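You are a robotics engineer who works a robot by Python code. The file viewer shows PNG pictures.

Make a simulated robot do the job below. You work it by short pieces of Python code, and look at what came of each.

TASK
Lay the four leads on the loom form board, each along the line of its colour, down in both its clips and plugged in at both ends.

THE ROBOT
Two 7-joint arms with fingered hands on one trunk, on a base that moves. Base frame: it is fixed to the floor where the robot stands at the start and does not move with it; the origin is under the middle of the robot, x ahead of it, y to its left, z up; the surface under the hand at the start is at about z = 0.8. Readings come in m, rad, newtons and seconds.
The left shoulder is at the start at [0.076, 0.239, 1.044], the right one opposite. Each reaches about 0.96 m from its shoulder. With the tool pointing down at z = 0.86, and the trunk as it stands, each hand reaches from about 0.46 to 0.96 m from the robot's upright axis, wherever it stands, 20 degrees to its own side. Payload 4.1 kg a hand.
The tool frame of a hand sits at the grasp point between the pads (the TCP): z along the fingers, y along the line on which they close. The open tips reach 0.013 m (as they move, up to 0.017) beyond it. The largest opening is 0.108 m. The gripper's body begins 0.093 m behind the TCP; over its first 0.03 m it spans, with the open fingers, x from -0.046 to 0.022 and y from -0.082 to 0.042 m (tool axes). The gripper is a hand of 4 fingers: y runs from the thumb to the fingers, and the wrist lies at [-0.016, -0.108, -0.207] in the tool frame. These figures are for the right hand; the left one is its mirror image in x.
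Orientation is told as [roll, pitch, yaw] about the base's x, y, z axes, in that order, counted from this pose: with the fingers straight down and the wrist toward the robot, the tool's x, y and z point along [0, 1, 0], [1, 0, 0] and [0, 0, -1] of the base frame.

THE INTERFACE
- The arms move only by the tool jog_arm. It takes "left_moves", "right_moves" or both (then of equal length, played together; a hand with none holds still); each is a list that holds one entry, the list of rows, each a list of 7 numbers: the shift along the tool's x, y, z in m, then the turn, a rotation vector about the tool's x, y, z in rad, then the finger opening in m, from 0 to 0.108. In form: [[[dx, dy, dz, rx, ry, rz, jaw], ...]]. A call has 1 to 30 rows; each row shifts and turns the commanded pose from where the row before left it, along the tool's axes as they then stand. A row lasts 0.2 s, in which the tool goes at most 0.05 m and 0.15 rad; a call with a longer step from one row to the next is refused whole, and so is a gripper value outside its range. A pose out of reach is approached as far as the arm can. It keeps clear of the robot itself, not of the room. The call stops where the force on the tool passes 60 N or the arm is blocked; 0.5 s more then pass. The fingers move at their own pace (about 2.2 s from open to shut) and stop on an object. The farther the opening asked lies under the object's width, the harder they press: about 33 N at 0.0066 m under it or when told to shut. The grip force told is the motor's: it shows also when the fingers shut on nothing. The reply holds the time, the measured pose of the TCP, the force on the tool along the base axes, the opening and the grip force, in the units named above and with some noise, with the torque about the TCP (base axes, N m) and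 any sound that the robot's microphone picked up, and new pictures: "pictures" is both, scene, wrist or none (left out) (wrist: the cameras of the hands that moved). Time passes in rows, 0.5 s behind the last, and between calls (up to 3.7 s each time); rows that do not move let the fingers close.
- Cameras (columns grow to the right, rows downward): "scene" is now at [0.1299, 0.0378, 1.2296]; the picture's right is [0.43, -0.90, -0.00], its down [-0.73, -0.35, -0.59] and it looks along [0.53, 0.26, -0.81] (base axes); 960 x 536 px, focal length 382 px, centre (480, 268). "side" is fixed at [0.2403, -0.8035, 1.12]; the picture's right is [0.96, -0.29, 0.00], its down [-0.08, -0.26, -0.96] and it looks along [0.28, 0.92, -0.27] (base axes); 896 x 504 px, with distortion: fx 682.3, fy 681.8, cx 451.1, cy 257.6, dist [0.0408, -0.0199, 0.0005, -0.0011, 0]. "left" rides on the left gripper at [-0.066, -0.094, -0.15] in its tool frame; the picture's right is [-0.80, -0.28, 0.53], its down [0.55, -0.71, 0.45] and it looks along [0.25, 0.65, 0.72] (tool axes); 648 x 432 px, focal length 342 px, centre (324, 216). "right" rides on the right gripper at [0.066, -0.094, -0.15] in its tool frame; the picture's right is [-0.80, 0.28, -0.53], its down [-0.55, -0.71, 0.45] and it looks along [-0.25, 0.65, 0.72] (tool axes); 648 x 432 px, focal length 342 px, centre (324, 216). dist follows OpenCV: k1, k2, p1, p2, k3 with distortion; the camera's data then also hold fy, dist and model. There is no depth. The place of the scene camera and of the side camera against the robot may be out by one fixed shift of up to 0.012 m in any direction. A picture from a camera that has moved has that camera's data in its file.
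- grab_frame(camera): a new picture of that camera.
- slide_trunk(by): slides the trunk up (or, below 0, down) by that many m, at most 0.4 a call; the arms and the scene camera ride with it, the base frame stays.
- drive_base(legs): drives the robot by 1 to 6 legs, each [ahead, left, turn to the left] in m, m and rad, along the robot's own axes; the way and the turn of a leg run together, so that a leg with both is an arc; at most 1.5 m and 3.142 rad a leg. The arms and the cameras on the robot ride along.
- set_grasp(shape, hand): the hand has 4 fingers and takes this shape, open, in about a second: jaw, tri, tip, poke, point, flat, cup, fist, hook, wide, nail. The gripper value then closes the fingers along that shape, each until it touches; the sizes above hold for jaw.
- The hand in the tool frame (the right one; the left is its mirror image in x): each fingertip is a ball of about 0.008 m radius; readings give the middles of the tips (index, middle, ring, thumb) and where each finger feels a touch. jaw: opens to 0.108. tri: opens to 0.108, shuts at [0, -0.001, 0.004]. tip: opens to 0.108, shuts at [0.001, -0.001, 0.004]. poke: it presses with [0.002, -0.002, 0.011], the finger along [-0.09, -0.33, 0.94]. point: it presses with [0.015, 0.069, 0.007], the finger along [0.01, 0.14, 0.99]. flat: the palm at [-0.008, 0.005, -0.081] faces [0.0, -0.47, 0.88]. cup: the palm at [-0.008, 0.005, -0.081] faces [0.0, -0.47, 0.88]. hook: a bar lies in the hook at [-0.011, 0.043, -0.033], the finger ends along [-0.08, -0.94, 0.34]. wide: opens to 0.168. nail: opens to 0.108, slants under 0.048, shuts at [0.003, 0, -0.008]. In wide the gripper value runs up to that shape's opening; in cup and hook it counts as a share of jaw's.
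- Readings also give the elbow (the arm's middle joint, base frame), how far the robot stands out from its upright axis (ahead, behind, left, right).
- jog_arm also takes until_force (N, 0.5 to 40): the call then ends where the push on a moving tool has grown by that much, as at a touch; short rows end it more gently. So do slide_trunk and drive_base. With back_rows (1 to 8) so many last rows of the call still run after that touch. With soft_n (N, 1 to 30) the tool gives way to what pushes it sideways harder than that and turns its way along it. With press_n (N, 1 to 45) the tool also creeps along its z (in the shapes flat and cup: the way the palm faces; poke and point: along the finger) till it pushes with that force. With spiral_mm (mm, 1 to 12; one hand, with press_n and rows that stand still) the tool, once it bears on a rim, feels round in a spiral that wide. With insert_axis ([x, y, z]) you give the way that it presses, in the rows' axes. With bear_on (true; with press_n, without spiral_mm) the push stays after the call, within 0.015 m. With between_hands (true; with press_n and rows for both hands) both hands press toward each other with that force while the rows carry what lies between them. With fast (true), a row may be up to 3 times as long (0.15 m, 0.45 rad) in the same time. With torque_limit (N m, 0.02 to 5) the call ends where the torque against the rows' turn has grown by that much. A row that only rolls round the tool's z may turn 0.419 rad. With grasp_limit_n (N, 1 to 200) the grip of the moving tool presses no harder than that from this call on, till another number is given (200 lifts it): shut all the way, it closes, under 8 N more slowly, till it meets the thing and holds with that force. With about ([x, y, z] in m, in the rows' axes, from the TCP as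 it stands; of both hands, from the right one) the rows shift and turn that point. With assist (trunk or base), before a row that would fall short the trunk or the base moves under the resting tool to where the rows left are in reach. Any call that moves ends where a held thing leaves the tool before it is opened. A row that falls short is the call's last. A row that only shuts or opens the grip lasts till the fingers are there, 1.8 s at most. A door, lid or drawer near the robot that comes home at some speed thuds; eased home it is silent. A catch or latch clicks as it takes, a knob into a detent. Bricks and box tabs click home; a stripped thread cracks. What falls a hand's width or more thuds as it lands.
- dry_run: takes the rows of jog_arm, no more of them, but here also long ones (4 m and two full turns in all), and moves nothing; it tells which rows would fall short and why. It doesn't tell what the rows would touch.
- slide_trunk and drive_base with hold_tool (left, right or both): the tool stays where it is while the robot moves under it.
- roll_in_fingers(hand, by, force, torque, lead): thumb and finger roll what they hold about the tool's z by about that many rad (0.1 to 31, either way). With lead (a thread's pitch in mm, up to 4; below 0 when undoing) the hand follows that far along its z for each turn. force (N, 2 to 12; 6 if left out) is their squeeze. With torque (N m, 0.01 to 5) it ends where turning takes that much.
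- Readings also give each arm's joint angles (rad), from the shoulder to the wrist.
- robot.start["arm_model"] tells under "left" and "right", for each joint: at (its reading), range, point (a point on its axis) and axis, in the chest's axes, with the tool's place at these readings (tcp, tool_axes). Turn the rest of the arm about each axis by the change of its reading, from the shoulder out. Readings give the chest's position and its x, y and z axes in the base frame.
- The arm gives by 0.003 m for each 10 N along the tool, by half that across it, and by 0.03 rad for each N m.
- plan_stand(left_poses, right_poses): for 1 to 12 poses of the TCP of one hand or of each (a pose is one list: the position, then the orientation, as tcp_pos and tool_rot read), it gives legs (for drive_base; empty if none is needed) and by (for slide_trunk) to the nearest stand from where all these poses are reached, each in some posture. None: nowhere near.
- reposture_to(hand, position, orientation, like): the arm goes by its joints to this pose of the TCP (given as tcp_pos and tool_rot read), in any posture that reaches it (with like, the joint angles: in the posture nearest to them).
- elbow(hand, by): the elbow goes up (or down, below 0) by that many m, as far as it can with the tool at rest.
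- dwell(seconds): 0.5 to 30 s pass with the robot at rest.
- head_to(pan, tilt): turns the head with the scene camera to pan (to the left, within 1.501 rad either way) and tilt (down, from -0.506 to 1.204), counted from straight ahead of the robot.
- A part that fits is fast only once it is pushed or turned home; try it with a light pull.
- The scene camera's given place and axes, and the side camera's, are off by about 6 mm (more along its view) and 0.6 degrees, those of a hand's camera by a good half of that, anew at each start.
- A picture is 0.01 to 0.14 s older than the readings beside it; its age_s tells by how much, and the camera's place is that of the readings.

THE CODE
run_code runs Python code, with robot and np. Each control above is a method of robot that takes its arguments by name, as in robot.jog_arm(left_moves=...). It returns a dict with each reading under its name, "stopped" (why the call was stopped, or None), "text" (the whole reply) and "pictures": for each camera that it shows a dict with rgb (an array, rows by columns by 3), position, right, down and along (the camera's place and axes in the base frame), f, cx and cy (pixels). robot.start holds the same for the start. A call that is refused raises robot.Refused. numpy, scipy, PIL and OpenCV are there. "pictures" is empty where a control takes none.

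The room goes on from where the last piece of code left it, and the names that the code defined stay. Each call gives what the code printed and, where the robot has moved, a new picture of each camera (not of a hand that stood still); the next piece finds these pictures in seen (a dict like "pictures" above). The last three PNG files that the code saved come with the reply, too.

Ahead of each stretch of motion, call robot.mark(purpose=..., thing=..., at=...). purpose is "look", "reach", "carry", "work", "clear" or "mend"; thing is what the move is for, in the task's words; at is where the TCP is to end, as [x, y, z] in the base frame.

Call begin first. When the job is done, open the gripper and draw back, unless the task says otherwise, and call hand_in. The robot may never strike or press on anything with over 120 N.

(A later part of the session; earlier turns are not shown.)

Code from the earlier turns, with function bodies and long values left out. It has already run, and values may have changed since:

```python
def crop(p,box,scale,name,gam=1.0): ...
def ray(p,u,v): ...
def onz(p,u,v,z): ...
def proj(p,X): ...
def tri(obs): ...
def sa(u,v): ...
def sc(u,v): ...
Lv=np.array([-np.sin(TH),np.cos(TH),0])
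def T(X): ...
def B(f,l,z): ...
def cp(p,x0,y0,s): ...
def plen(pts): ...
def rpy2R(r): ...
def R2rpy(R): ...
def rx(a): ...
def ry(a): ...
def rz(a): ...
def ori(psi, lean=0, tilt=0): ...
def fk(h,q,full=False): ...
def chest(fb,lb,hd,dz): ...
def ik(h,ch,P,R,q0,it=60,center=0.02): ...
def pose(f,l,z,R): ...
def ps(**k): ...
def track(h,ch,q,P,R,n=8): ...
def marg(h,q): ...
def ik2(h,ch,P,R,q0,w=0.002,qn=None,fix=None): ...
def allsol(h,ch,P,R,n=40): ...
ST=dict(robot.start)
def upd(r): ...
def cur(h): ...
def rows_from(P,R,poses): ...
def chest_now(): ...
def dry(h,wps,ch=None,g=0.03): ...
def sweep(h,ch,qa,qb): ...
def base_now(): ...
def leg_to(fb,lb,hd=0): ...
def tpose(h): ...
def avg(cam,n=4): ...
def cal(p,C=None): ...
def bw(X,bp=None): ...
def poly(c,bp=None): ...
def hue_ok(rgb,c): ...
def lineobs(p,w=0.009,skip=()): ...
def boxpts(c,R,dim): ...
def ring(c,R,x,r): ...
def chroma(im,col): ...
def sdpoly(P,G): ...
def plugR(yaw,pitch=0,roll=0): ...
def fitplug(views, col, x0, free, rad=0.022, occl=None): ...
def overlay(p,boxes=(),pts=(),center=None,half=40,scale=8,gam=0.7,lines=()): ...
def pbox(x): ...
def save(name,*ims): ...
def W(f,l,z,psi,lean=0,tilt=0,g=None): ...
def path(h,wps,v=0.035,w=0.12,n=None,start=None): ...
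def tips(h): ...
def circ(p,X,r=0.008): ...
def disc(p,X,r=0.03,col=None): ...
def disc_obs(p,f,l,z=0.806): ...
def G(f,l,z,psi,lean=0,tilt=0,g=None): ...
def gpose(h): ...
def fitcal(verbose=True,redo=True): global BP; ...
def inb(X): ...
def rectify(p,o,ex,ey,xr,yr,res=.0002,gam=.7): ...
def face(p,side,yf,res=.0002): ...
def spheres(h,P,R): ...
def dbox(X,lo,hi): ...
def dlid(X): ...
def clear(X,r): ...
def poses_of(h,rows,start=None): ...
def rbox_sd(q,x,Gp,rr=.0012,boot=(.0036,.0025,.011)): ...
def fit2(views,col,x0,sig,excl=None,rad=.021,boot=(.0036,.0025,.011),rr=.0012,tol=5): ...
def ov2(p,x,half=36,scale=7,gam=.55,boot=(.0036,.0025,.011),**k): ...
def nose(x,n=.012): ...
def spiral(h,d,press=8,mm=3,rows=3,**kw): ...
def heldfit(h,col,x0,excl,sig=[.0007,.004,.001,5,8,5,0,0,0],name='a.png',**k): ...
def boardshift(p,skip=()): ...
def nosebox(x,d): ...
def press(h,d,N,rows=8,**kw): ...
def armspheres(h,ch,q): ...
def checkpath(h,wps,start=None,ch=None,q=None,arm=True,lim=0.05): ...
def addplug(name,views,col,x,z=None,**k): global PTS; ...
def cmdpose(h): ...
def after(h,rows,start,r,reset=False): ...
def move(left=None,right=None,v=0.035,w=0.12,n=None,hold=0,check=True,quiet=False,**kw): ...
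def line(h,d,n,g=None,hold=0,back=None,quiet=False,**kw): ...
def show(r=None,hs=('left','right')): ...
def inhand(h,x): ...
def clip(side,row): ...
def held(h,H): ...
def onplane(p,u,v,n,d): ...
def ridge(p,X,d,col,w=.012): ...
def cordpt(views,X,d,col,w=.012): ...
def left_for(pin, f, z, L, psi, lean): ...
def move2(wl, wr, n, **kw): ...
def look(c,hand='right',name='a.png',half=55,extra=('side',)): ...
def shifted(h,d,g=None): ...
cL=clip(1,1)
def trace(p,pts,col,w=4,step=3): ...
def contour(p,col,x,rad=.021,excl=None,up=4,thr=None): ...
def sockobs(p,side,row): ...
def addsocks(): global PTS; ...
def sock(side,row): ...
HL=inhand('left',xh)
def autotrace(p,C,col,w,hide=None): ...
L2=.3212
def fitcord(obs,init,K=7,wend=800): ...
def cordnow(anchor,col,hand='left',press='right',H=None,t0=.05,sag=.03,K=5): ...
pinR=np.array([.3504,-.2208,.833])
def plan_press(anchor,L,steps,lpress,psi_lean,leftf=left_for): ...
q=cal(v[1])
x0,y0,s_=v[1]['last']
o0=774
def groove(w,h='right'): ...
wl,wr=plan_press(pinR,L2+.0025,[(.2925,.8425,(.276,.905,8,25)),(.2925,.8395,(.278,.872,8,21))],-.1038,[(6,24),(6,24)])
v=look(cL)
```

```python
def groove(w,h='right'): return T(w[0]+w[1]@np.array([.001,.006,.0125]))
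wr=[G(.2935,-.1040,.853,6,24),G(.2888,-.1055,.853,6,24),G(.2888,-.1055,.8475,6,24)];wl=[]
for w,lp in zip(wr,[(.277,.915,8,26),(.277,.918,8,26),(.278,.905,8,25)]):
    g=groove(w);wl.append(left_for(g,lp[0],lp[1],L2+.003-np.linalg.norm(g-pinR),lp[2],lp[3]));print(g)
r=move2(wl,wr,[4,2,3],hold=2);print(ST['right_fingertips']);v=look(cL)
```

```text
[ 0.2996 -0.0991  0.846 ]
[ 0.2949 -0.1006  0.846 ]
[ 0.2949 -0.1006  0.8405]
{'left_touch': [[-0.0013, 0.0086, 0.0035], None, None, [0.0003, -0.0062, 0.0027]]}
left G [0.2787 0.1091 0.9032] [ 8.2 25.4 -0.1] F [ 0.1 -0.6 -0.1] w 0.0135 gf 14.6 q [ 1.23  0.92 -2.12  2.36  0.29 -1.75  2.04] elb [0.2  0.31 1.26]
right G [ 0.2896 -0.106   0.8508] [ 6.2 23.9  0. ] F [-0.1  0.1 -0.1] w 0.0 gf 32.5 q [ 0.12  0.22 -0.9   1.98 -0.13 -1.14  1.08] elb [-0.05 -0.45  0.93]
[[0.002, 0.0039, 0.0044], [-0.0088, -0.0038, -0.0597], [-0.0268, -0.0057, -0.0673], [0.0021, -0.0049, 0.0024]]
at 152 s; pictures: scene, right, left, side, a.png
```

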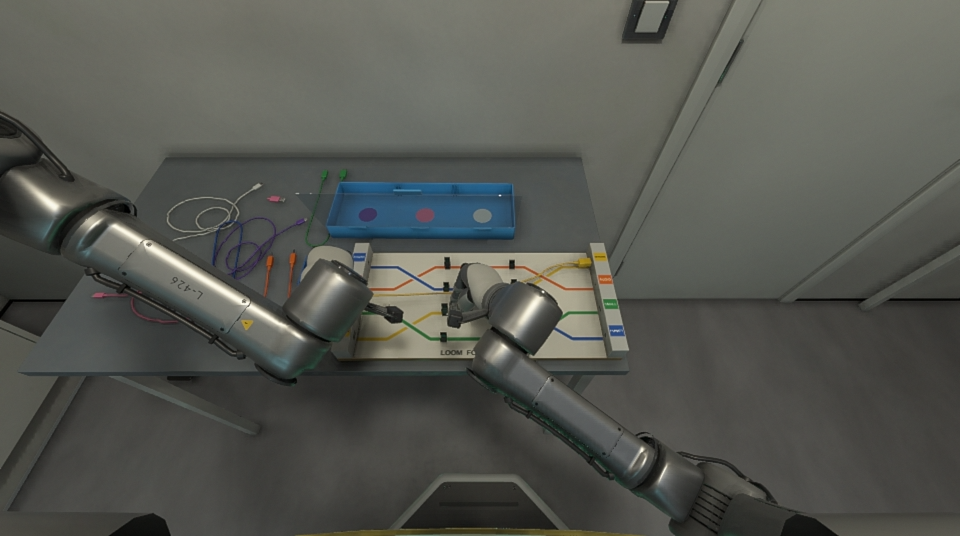

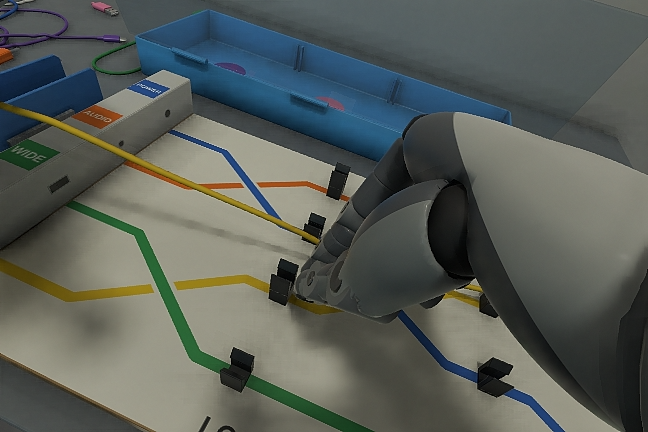

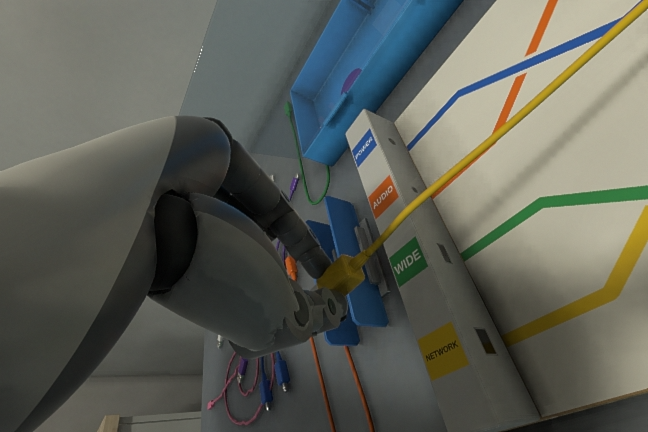

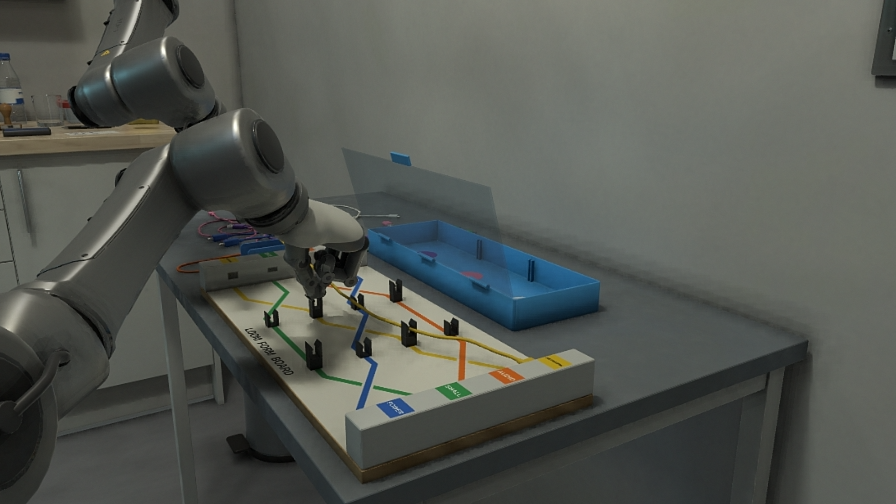

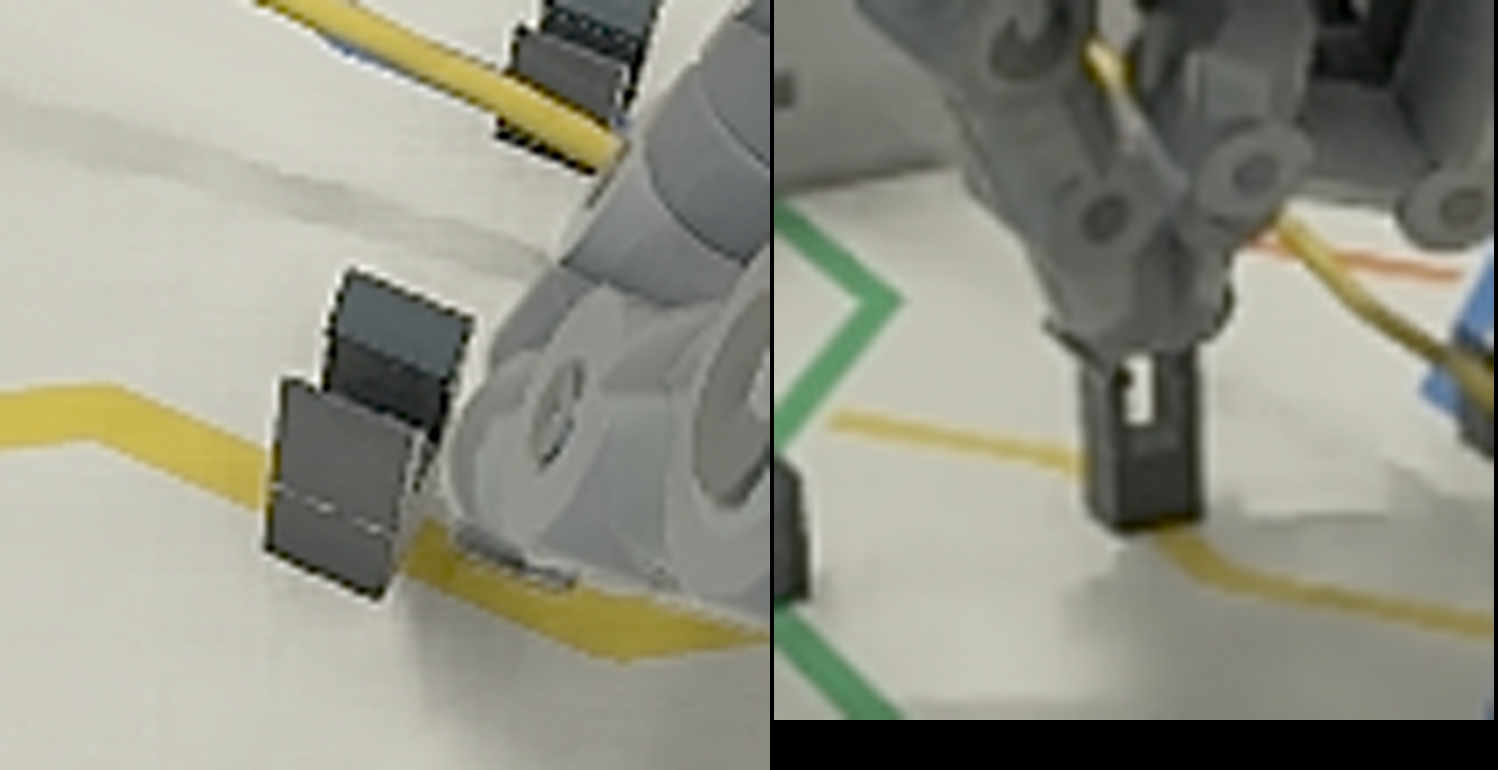

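```python
r=move(right=[G(.291,-.106,.876,8,22),G(.319,-.096,.882,14,20,g=.016)],v=.015,hold=2)
cv=cordnow(pinR,'yellow');print(cv([-.2208,-.12,-.1035,-.092,-.08]))
```

```text
{'left_touch': [[0.0, 0.0075, 0.0033], None, None, [0.0004, -0.0072, 0.0027]]}
right G [ 0.3199 -0.0956  0.8796] [13.7 19.9 -0.1] F [0.1 0.1 0.1] w 0.0147 gf 0.1 q [ 0.28  0.23 -0.88  1.98  0.04 -1.24  0.97] elb [ 0.01 -0.45  0.95]
[[ 0.3493 -0.2208  0.832 ]
 [ 0.3262 -0.12    0.8409]
 [ 0.3227 -0.1035  0.8443]
 [ 0.3204 -0.092   0.8468]
 [ 0.318  -0.08    0.8497]]
at 156 s; pictures: scene, right, side, a.png
```

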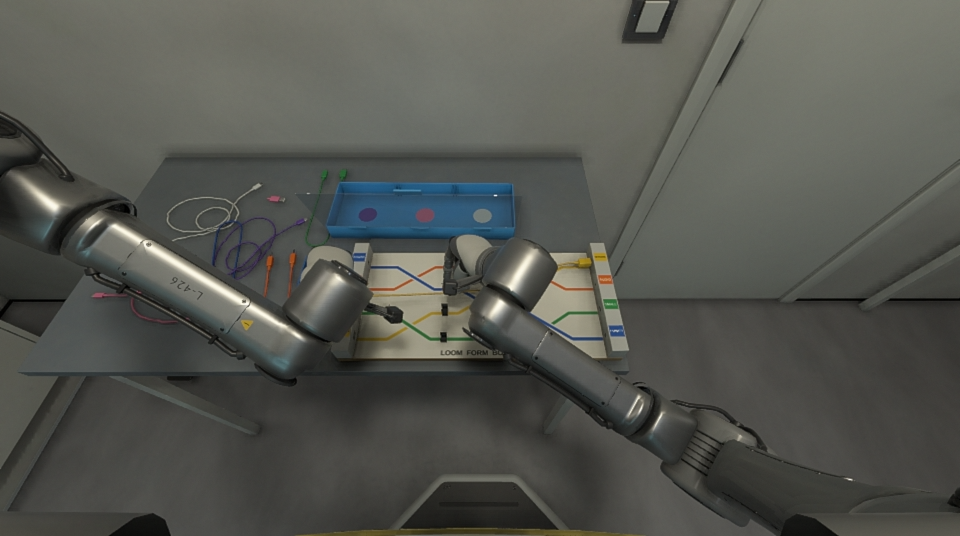

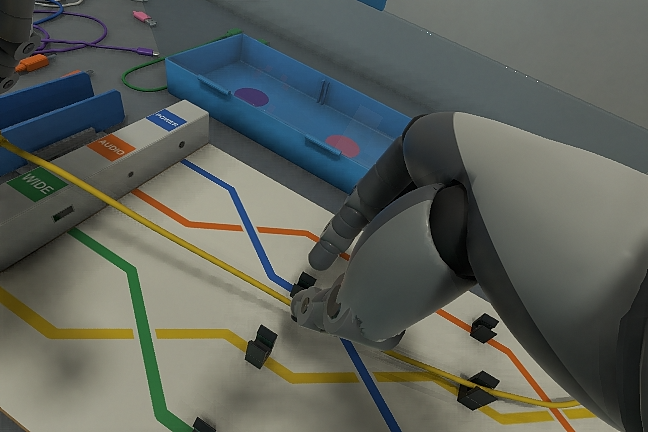

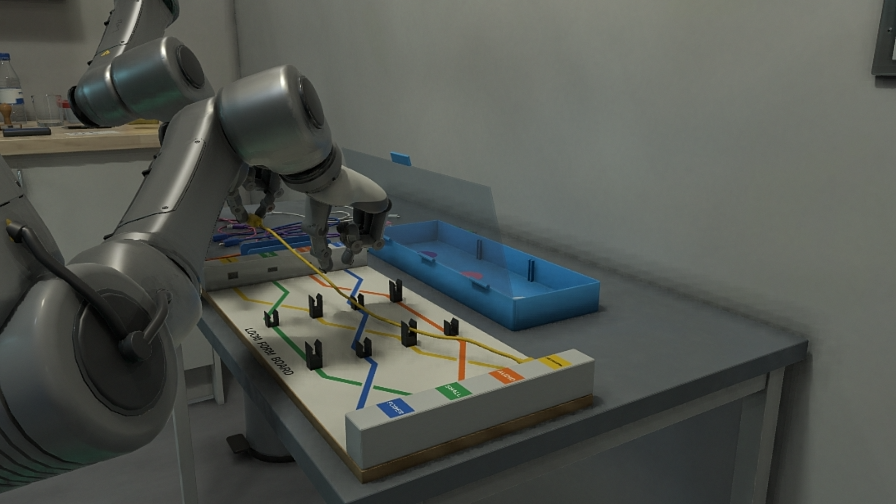

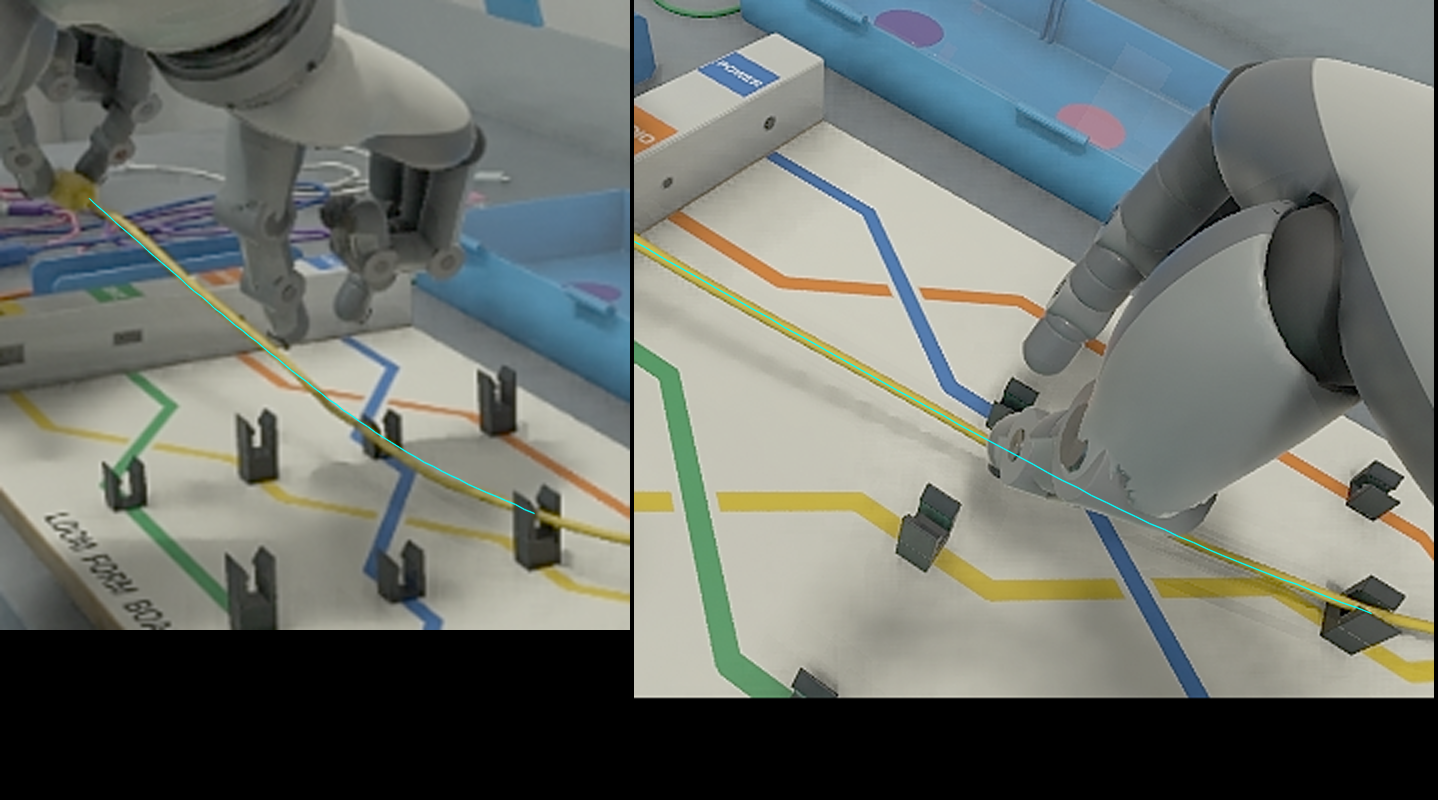

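```python
r=move2([left_for(pinR,.268,.925,L2-.001,9,27)],[G(.311,-.087,.8705,16,20)],[5],hold=2)
cv=cordnow(pinR,'yellow',K=6);gp,_=gpose('right');print(cv([-.2208,-.1035,gp[1],-.07]),gp)
p=avg('right',3);s_=avg('side',3);tp=tips('right');m=(tp[0]+tp[3])/2
save('b.png',overlay(p,center=m,half=45,scale=6,gam=.55,pts=[m]),overlay(s_,center=m,half=30,scale=9,gam=.55,pts=[m]),overlay(p,center=B(*pinR),half=30,scale=9,gam=.5,pts=[B(*pinR)]))
```

```text
{'left_touch': [[-0.0004, 0.008, 0.0028], None, None, [0.0002, -0.0064, 0.0029]]}
left G [0.2687 0.1029 0.9257] [ 9. 27.  0.] F [ 0.3 -0.  -0.4] w 0.0135 gf 14.6 q [ 1.26  0.9  -2.1   2.43  0.36 -1.84  2.06] elb [0.21 0.3  1.27]
right G [ 0.3109 -0.0855  0.8716] [15.9 19.7 -0.1] F [-0.2 -0.1 -0. ] w 0.0147 gf 0.0 q [ 0.27  0.22 -0.91  1.97  0.04 -1.21  0.95] elb [ 0.   -0.44  0.95]
[[ 0.3496 -0.2208  0.8325]
 [ 0.322  -0.1035  0.8521]
 [ 0.318  -0.0855  0.8567]
 [ 0.3145 -0.07    0.8608]] [ 0.3109 -0.0855  0.8716]
at 158 s; pictures: scene, right, left, side, a.png, b.png
```

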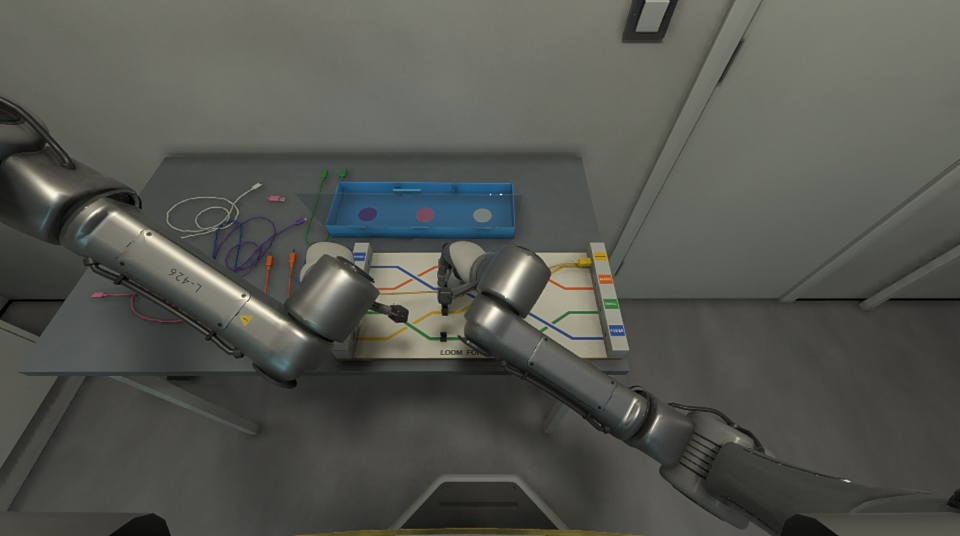

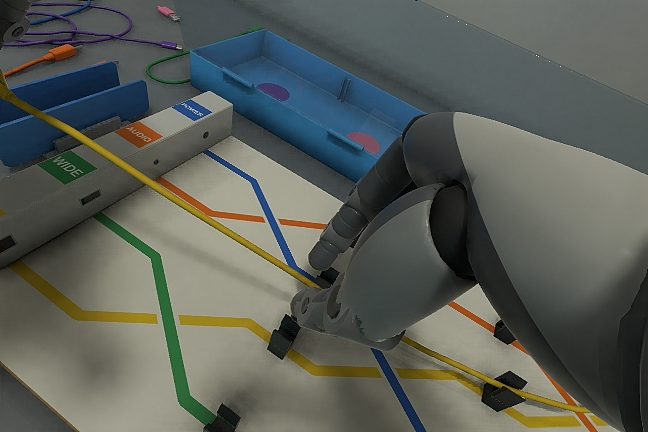

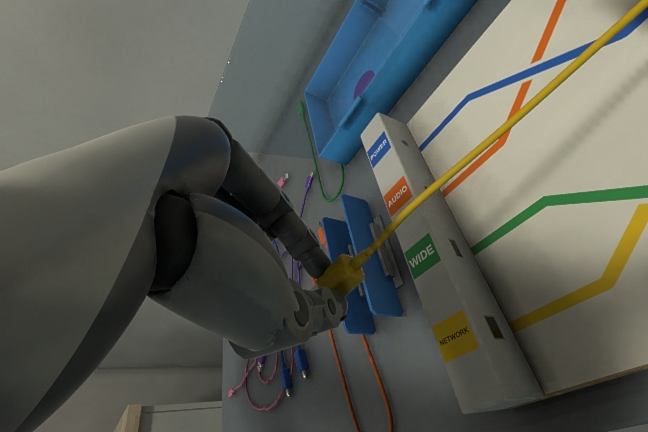

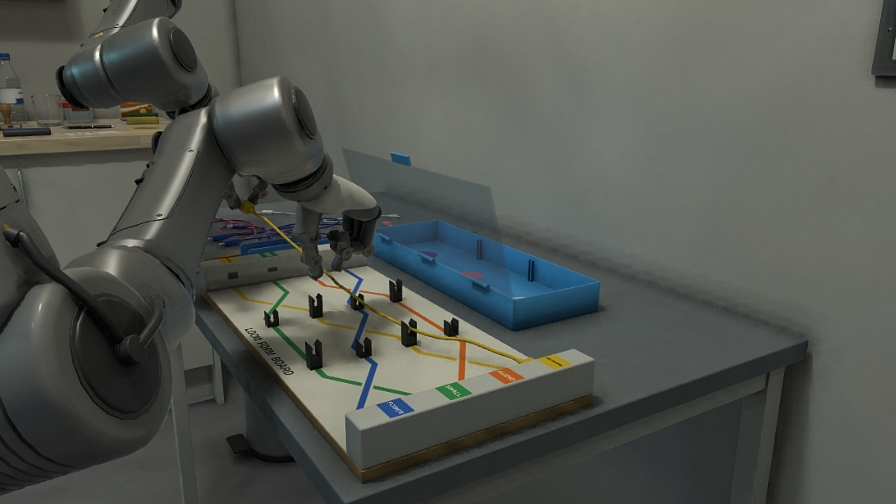

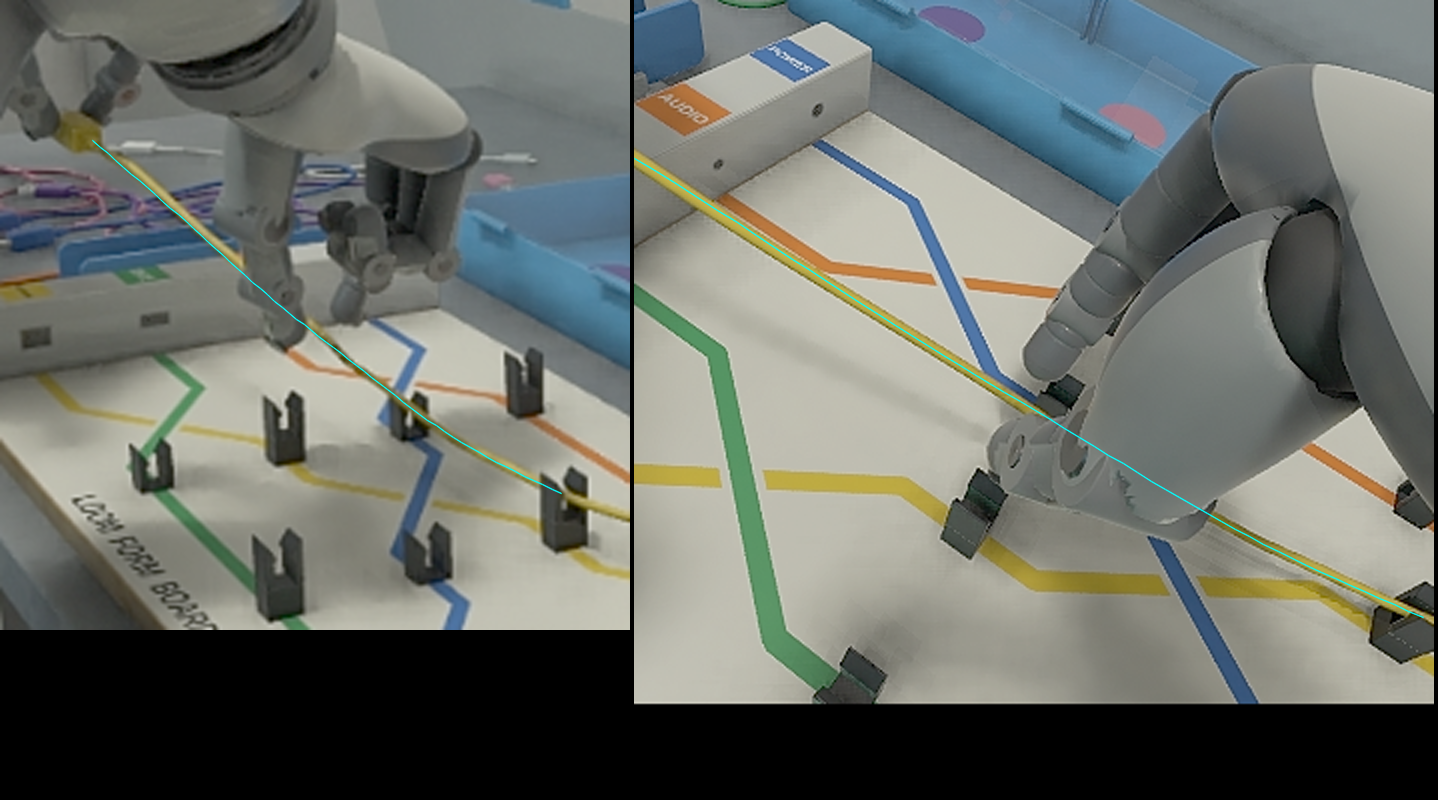

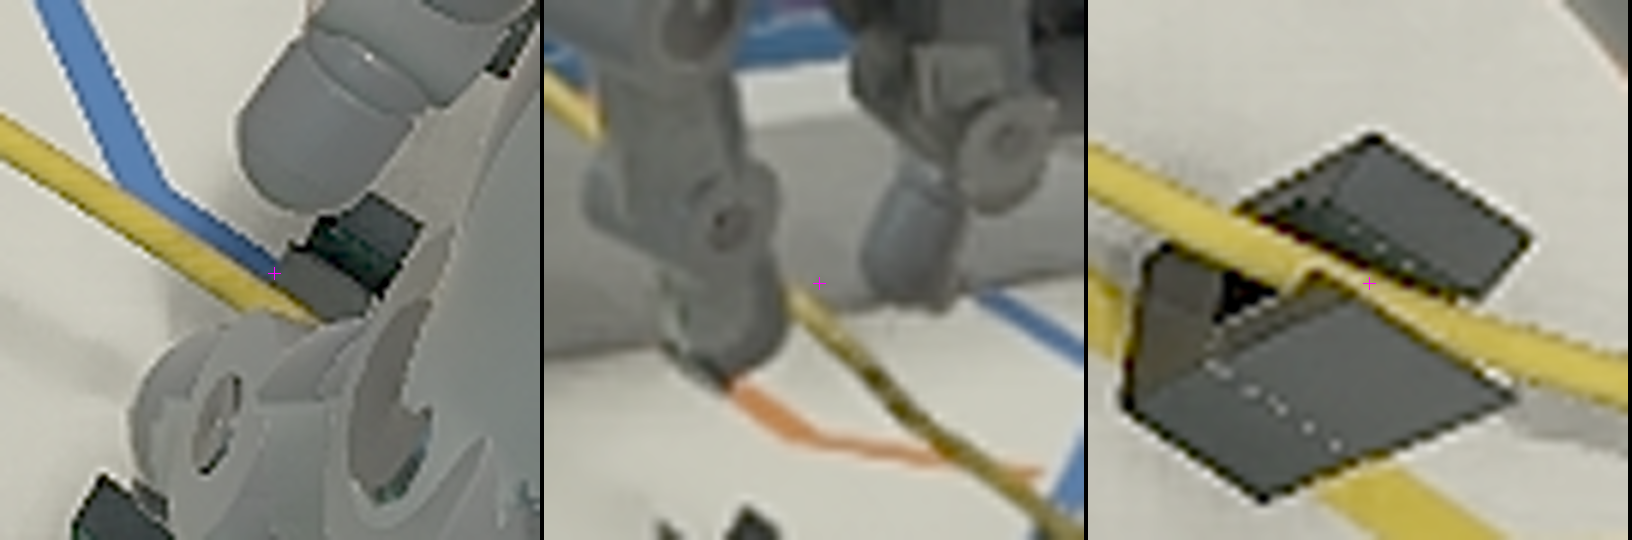

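```python
r=line('right',(-.0005,0,-.0045),2,hold=1)
r=line('right',(0,0,0),1,g=0.0,hold=1);t=np.array(ST['right_fingertips']);print(t[[0,3]],np.linalg.norm(t[0]-t[3]))
p=avg('right',3);s_=avg('side',3);tp=tips('right');m=(tp[0]+tp[3])/2
save('b.png',overlay(p,center=m,half=45,scale=6,gam=.55,pts=[m]),overlay(s_,center=m,half=30,scale=9,gam=.55,pts=[m]))
```

```text
{'left_touch': [[-0.0006, 0.0084, 0.003], None, None, [0.0004, -0.0071, 0.0029]]}
right G [ 0.3098 -0.0854  0.8649] [15.9 19.6 -0.1] F [-0.3  0.6  0.1] w 0.0147 gf 0.1 q [ 0.27  0.22 -0.91  1.96  0.03 -1.2   0.95] elb [ 0.01 -0.44  0.95]
{'left_touch': [[-0.0012, 0.0076, 0.0038], None, None, [-0.0004, -0.0072, 0.0028]]}
right G [ 0.3098 -0.0854  0.865 ] [15.9 19.6 -0.1] F [-0.2 -0.2  0.3] w 0.0 gf 0.0 q [ 0.27  0.22 -0.91  1.96  0.03 -1.2   0.95] elb [ 0.01 -0.44  0.95]
[[ 0.0018  0.0047  0.0053]
 [ 0.0008 -0.0071  0.0054]] 0.011842719282327012
at 161 s; pictures: scene, right, side, b.png
```

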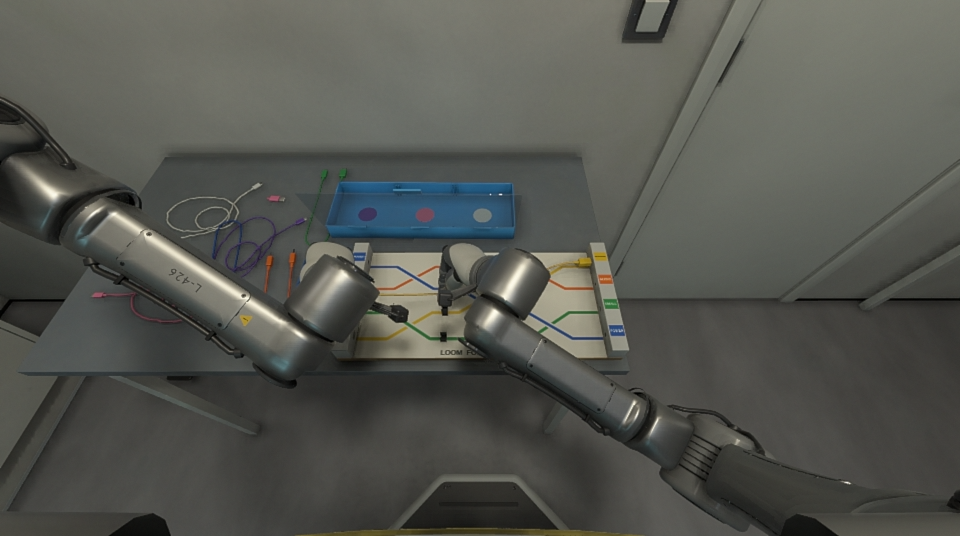

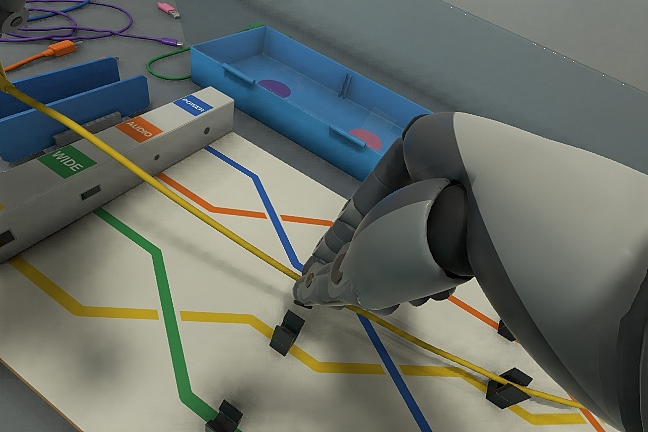

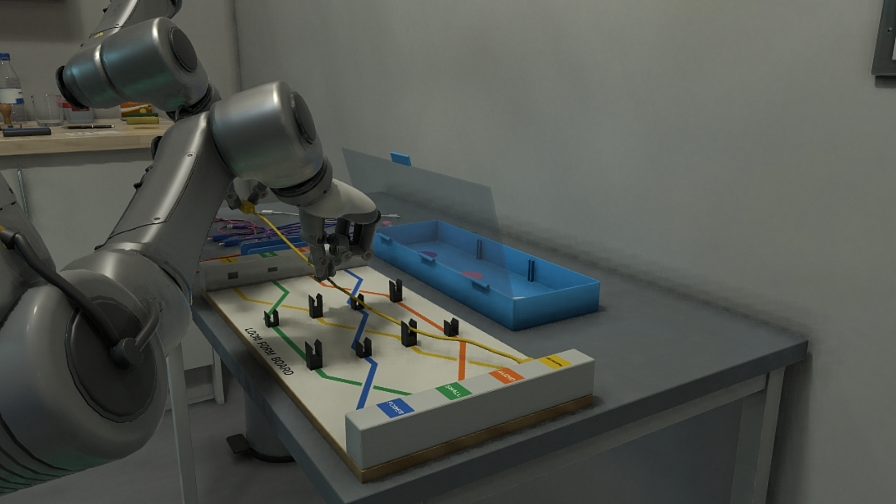

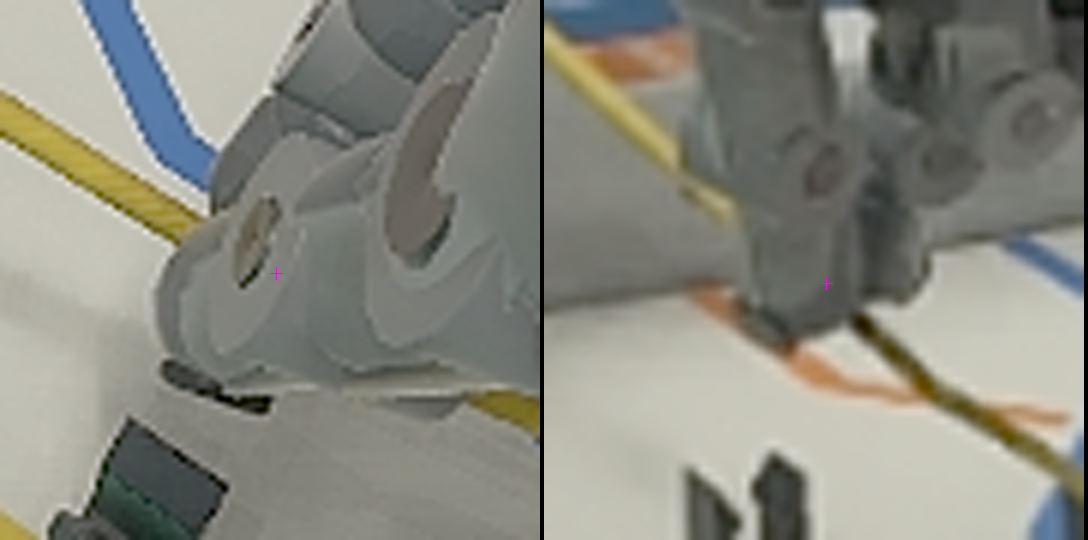

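```python
def pinchpt(w,h='right'): t=np.array(ST[h+'_fingertips']);return T(w[0]+w[1]@((t[0]+t[3])/2+[0,0,.001]))
c,be=held('left',HL);g0=pinchpt(cur('right'));Lrem=np.linalg.norm(be-g0)+.0005;print(g0,Lrem)
wr=[G(.304,-.100,.862,12,22),G(.2965,-.1042,.855,8,23),G(.2962,-.1042,.8455,6,23)]
wl=[left_for(pinchpt(w),f,z,Lrem-.001,psi,lean) for w,(f,z,psi,lean) in zip(wr,[(.272,.908,9,26),(.279,.885,7,23),(.283,.869,6,20)])]
r=move2(wl,wr,[3,3,3],hold=1);t=np.array(ST['right_fingertips']);print(t[[0,3]],np.linalg.norm(t[0]-t[3]));v=look(cL)
```

```text
[ 0.3082 -0.0837  0.8632] 0.17413745911790088
{'left_touch': [[-0.0015, 0.0078, 0.0032], None, None, [0.0007, -0.0072, 0.0033]]}
left G [0.2825 0.0961 0.869 ] [ 6.1 19.9  0.3] F [-0.7 -0.2  0.7] w 0.0132 gf 14.7 q [ 1.17  0.9  -2.14  2.28  0.17 -1.63  2.08] elb [0.2  0.31 1.24]
right G [ 0.2974 -0.1048  0.8456] [ 6.1 23.1  0.2] F [ 0.2 -1.   0.4] w 0.0 gf 32.7 q [ 0.13  0.2  -0.89  1.95 -0.13 -1.14  1.07] elb [-0.05 -0.44  0.94]
[[ 0.0021  0.0036  0.0047]
 [ 0.0012 -0.0014  0.0031]] 0.00532634959423431
at 166 s; pictures: scene, right, left, side, a.png
```

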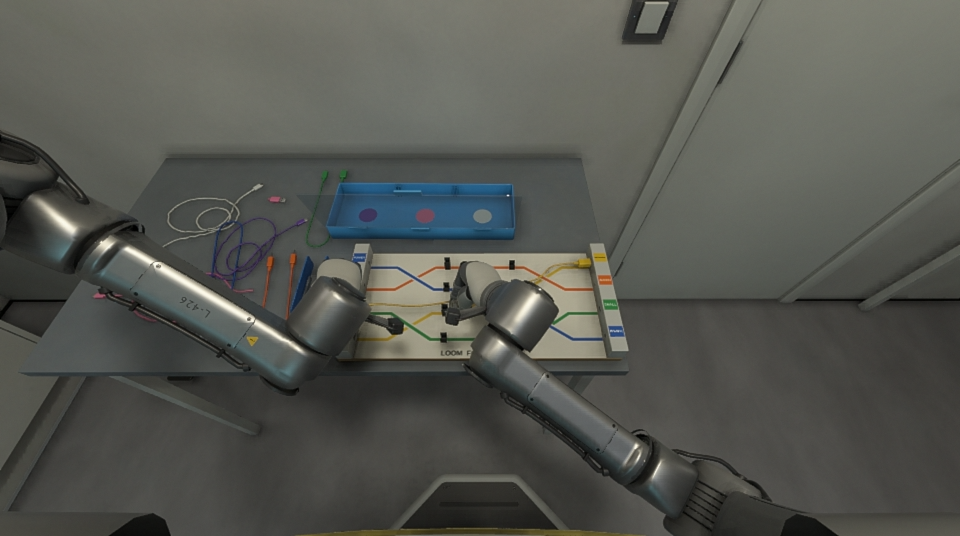

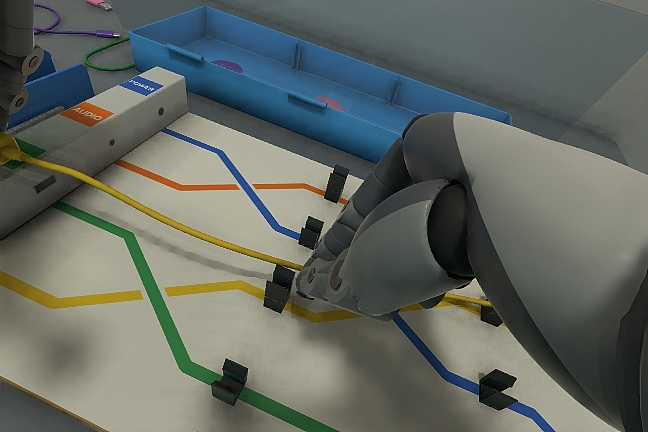

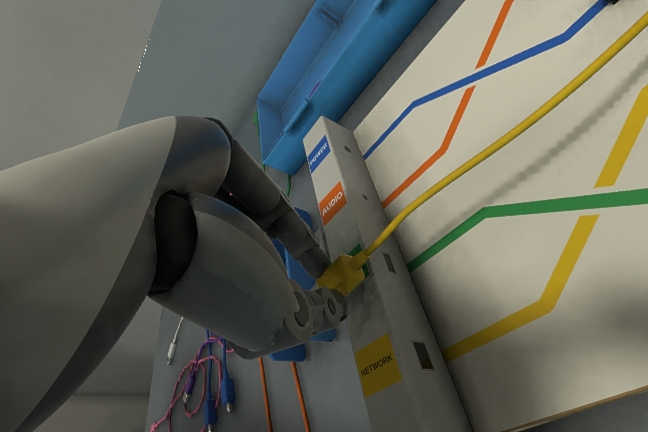

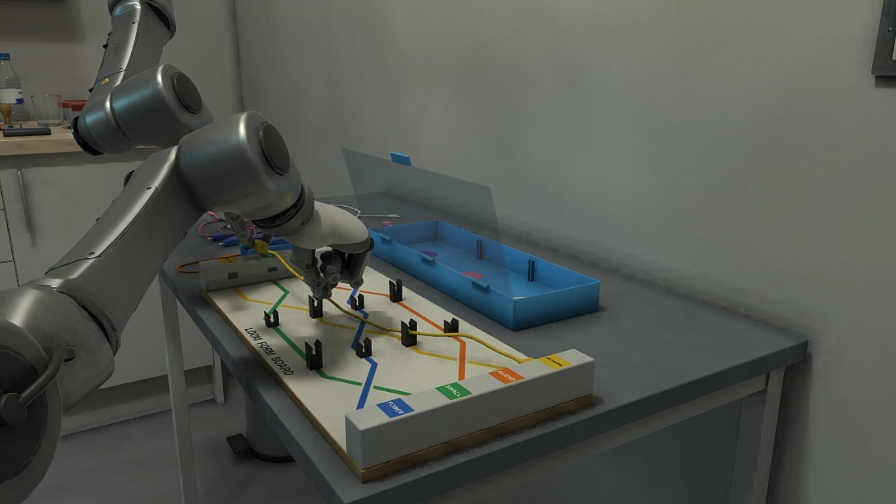

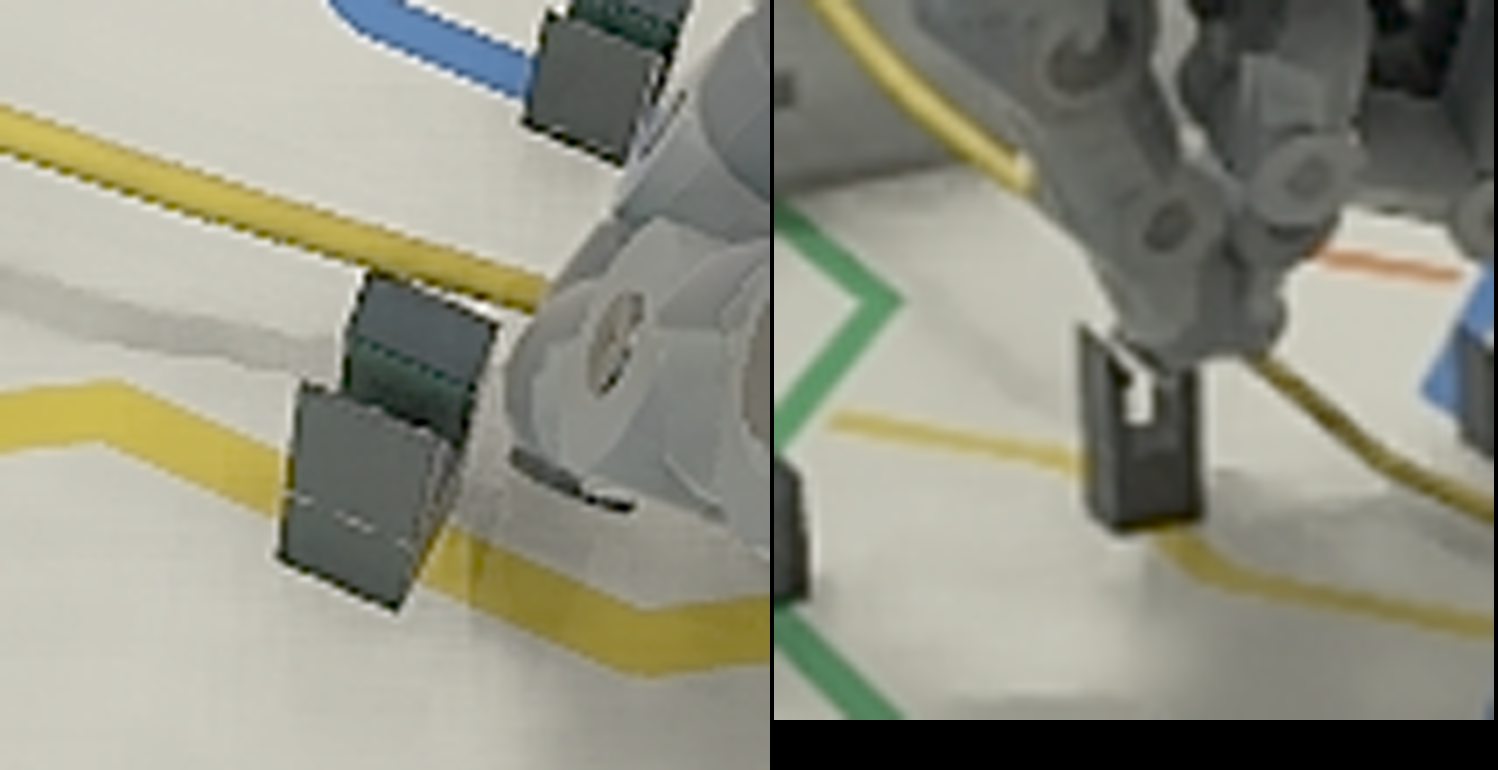

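```python
wr=[G(.298,-.106,.868,8,23,g=.006),G(.302,-.105,.888,14,22),G(.303,-.1045,.888,18,22)]
wl=[left_for(pinR,.278,.895,L2-.006,8,24),left_for(pinR,.258,.912,L2-.002,12,26),left_for(pinR,.229,.905,L2-.0005,17,25)]
r=move2(wl,wr,[3,3,4])
r=move2([left_for(pinR,.2285,.874,L2+.0005,18,20)],[G(.303,-.1045,.872,18,22,g=0.0)],[5],hold=3,grasp_limit_n=6)
t=np.array(ST['right_fingertips']);print(t[[0,3]],np.linalg.norm(t[0]-t[3]));v=look(cL)
```

```text
{'left_touch': [[-0.0007, 0.0077, 0.0021], None, None, [0.0, -0.0069, 0.0031]]}
left G [0.2277 0.0954 0.9036] [17.  25.  -0.1] F [ 0.2  0.1 -0.3] w 0.0135 gf 15.2 q [ 1.17  0.84 -2.07  2.46  0.42 -1.96  2.23] elb [0.21 0.29 1.23]
right G [ 0.3014 -0.1044  0.8884] [18.2 22.1 -0.1] F [-0.3  0.2  0.2] w 0.0078 gf 0.0 q [ 0.27  0.29 -0.88  2.07  0.13 -1.22  0.93] elb [ 0.01 -0.47  0.95]
{'left_touch': [[-0.0011, 0.008, 0.0037], None, None, [0.0001, -0.0065, 0.0029]]}
left G [0.2283 0.1042 0.8727] [18. 20.  0.] F [ 0.4 -1.1 -0.2] w 0.0143 gf 2.9 q [ 1.1   0.88 -2.1   2.4   0.28 -1.86  2.26] elb [0.19 0.31 1.22]
right G [ 0.303  -0.1045  0.8717] [17.9 22.1 -0. ] F [-0.2 -0.1  0.3] w 0.0 gf 6.7 q [ 0.25  0.29 -0.89  2.02  0.12 -1.17  0.92] elb [ 0.   -0.47  0.95]
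[[ 0.0026  0.0051  0.0051]
 [ 0.0013 -0.007   0.003 ]] 0.012349493916756264
at 176 s; pictures: scene, right, left, side, a.png
```

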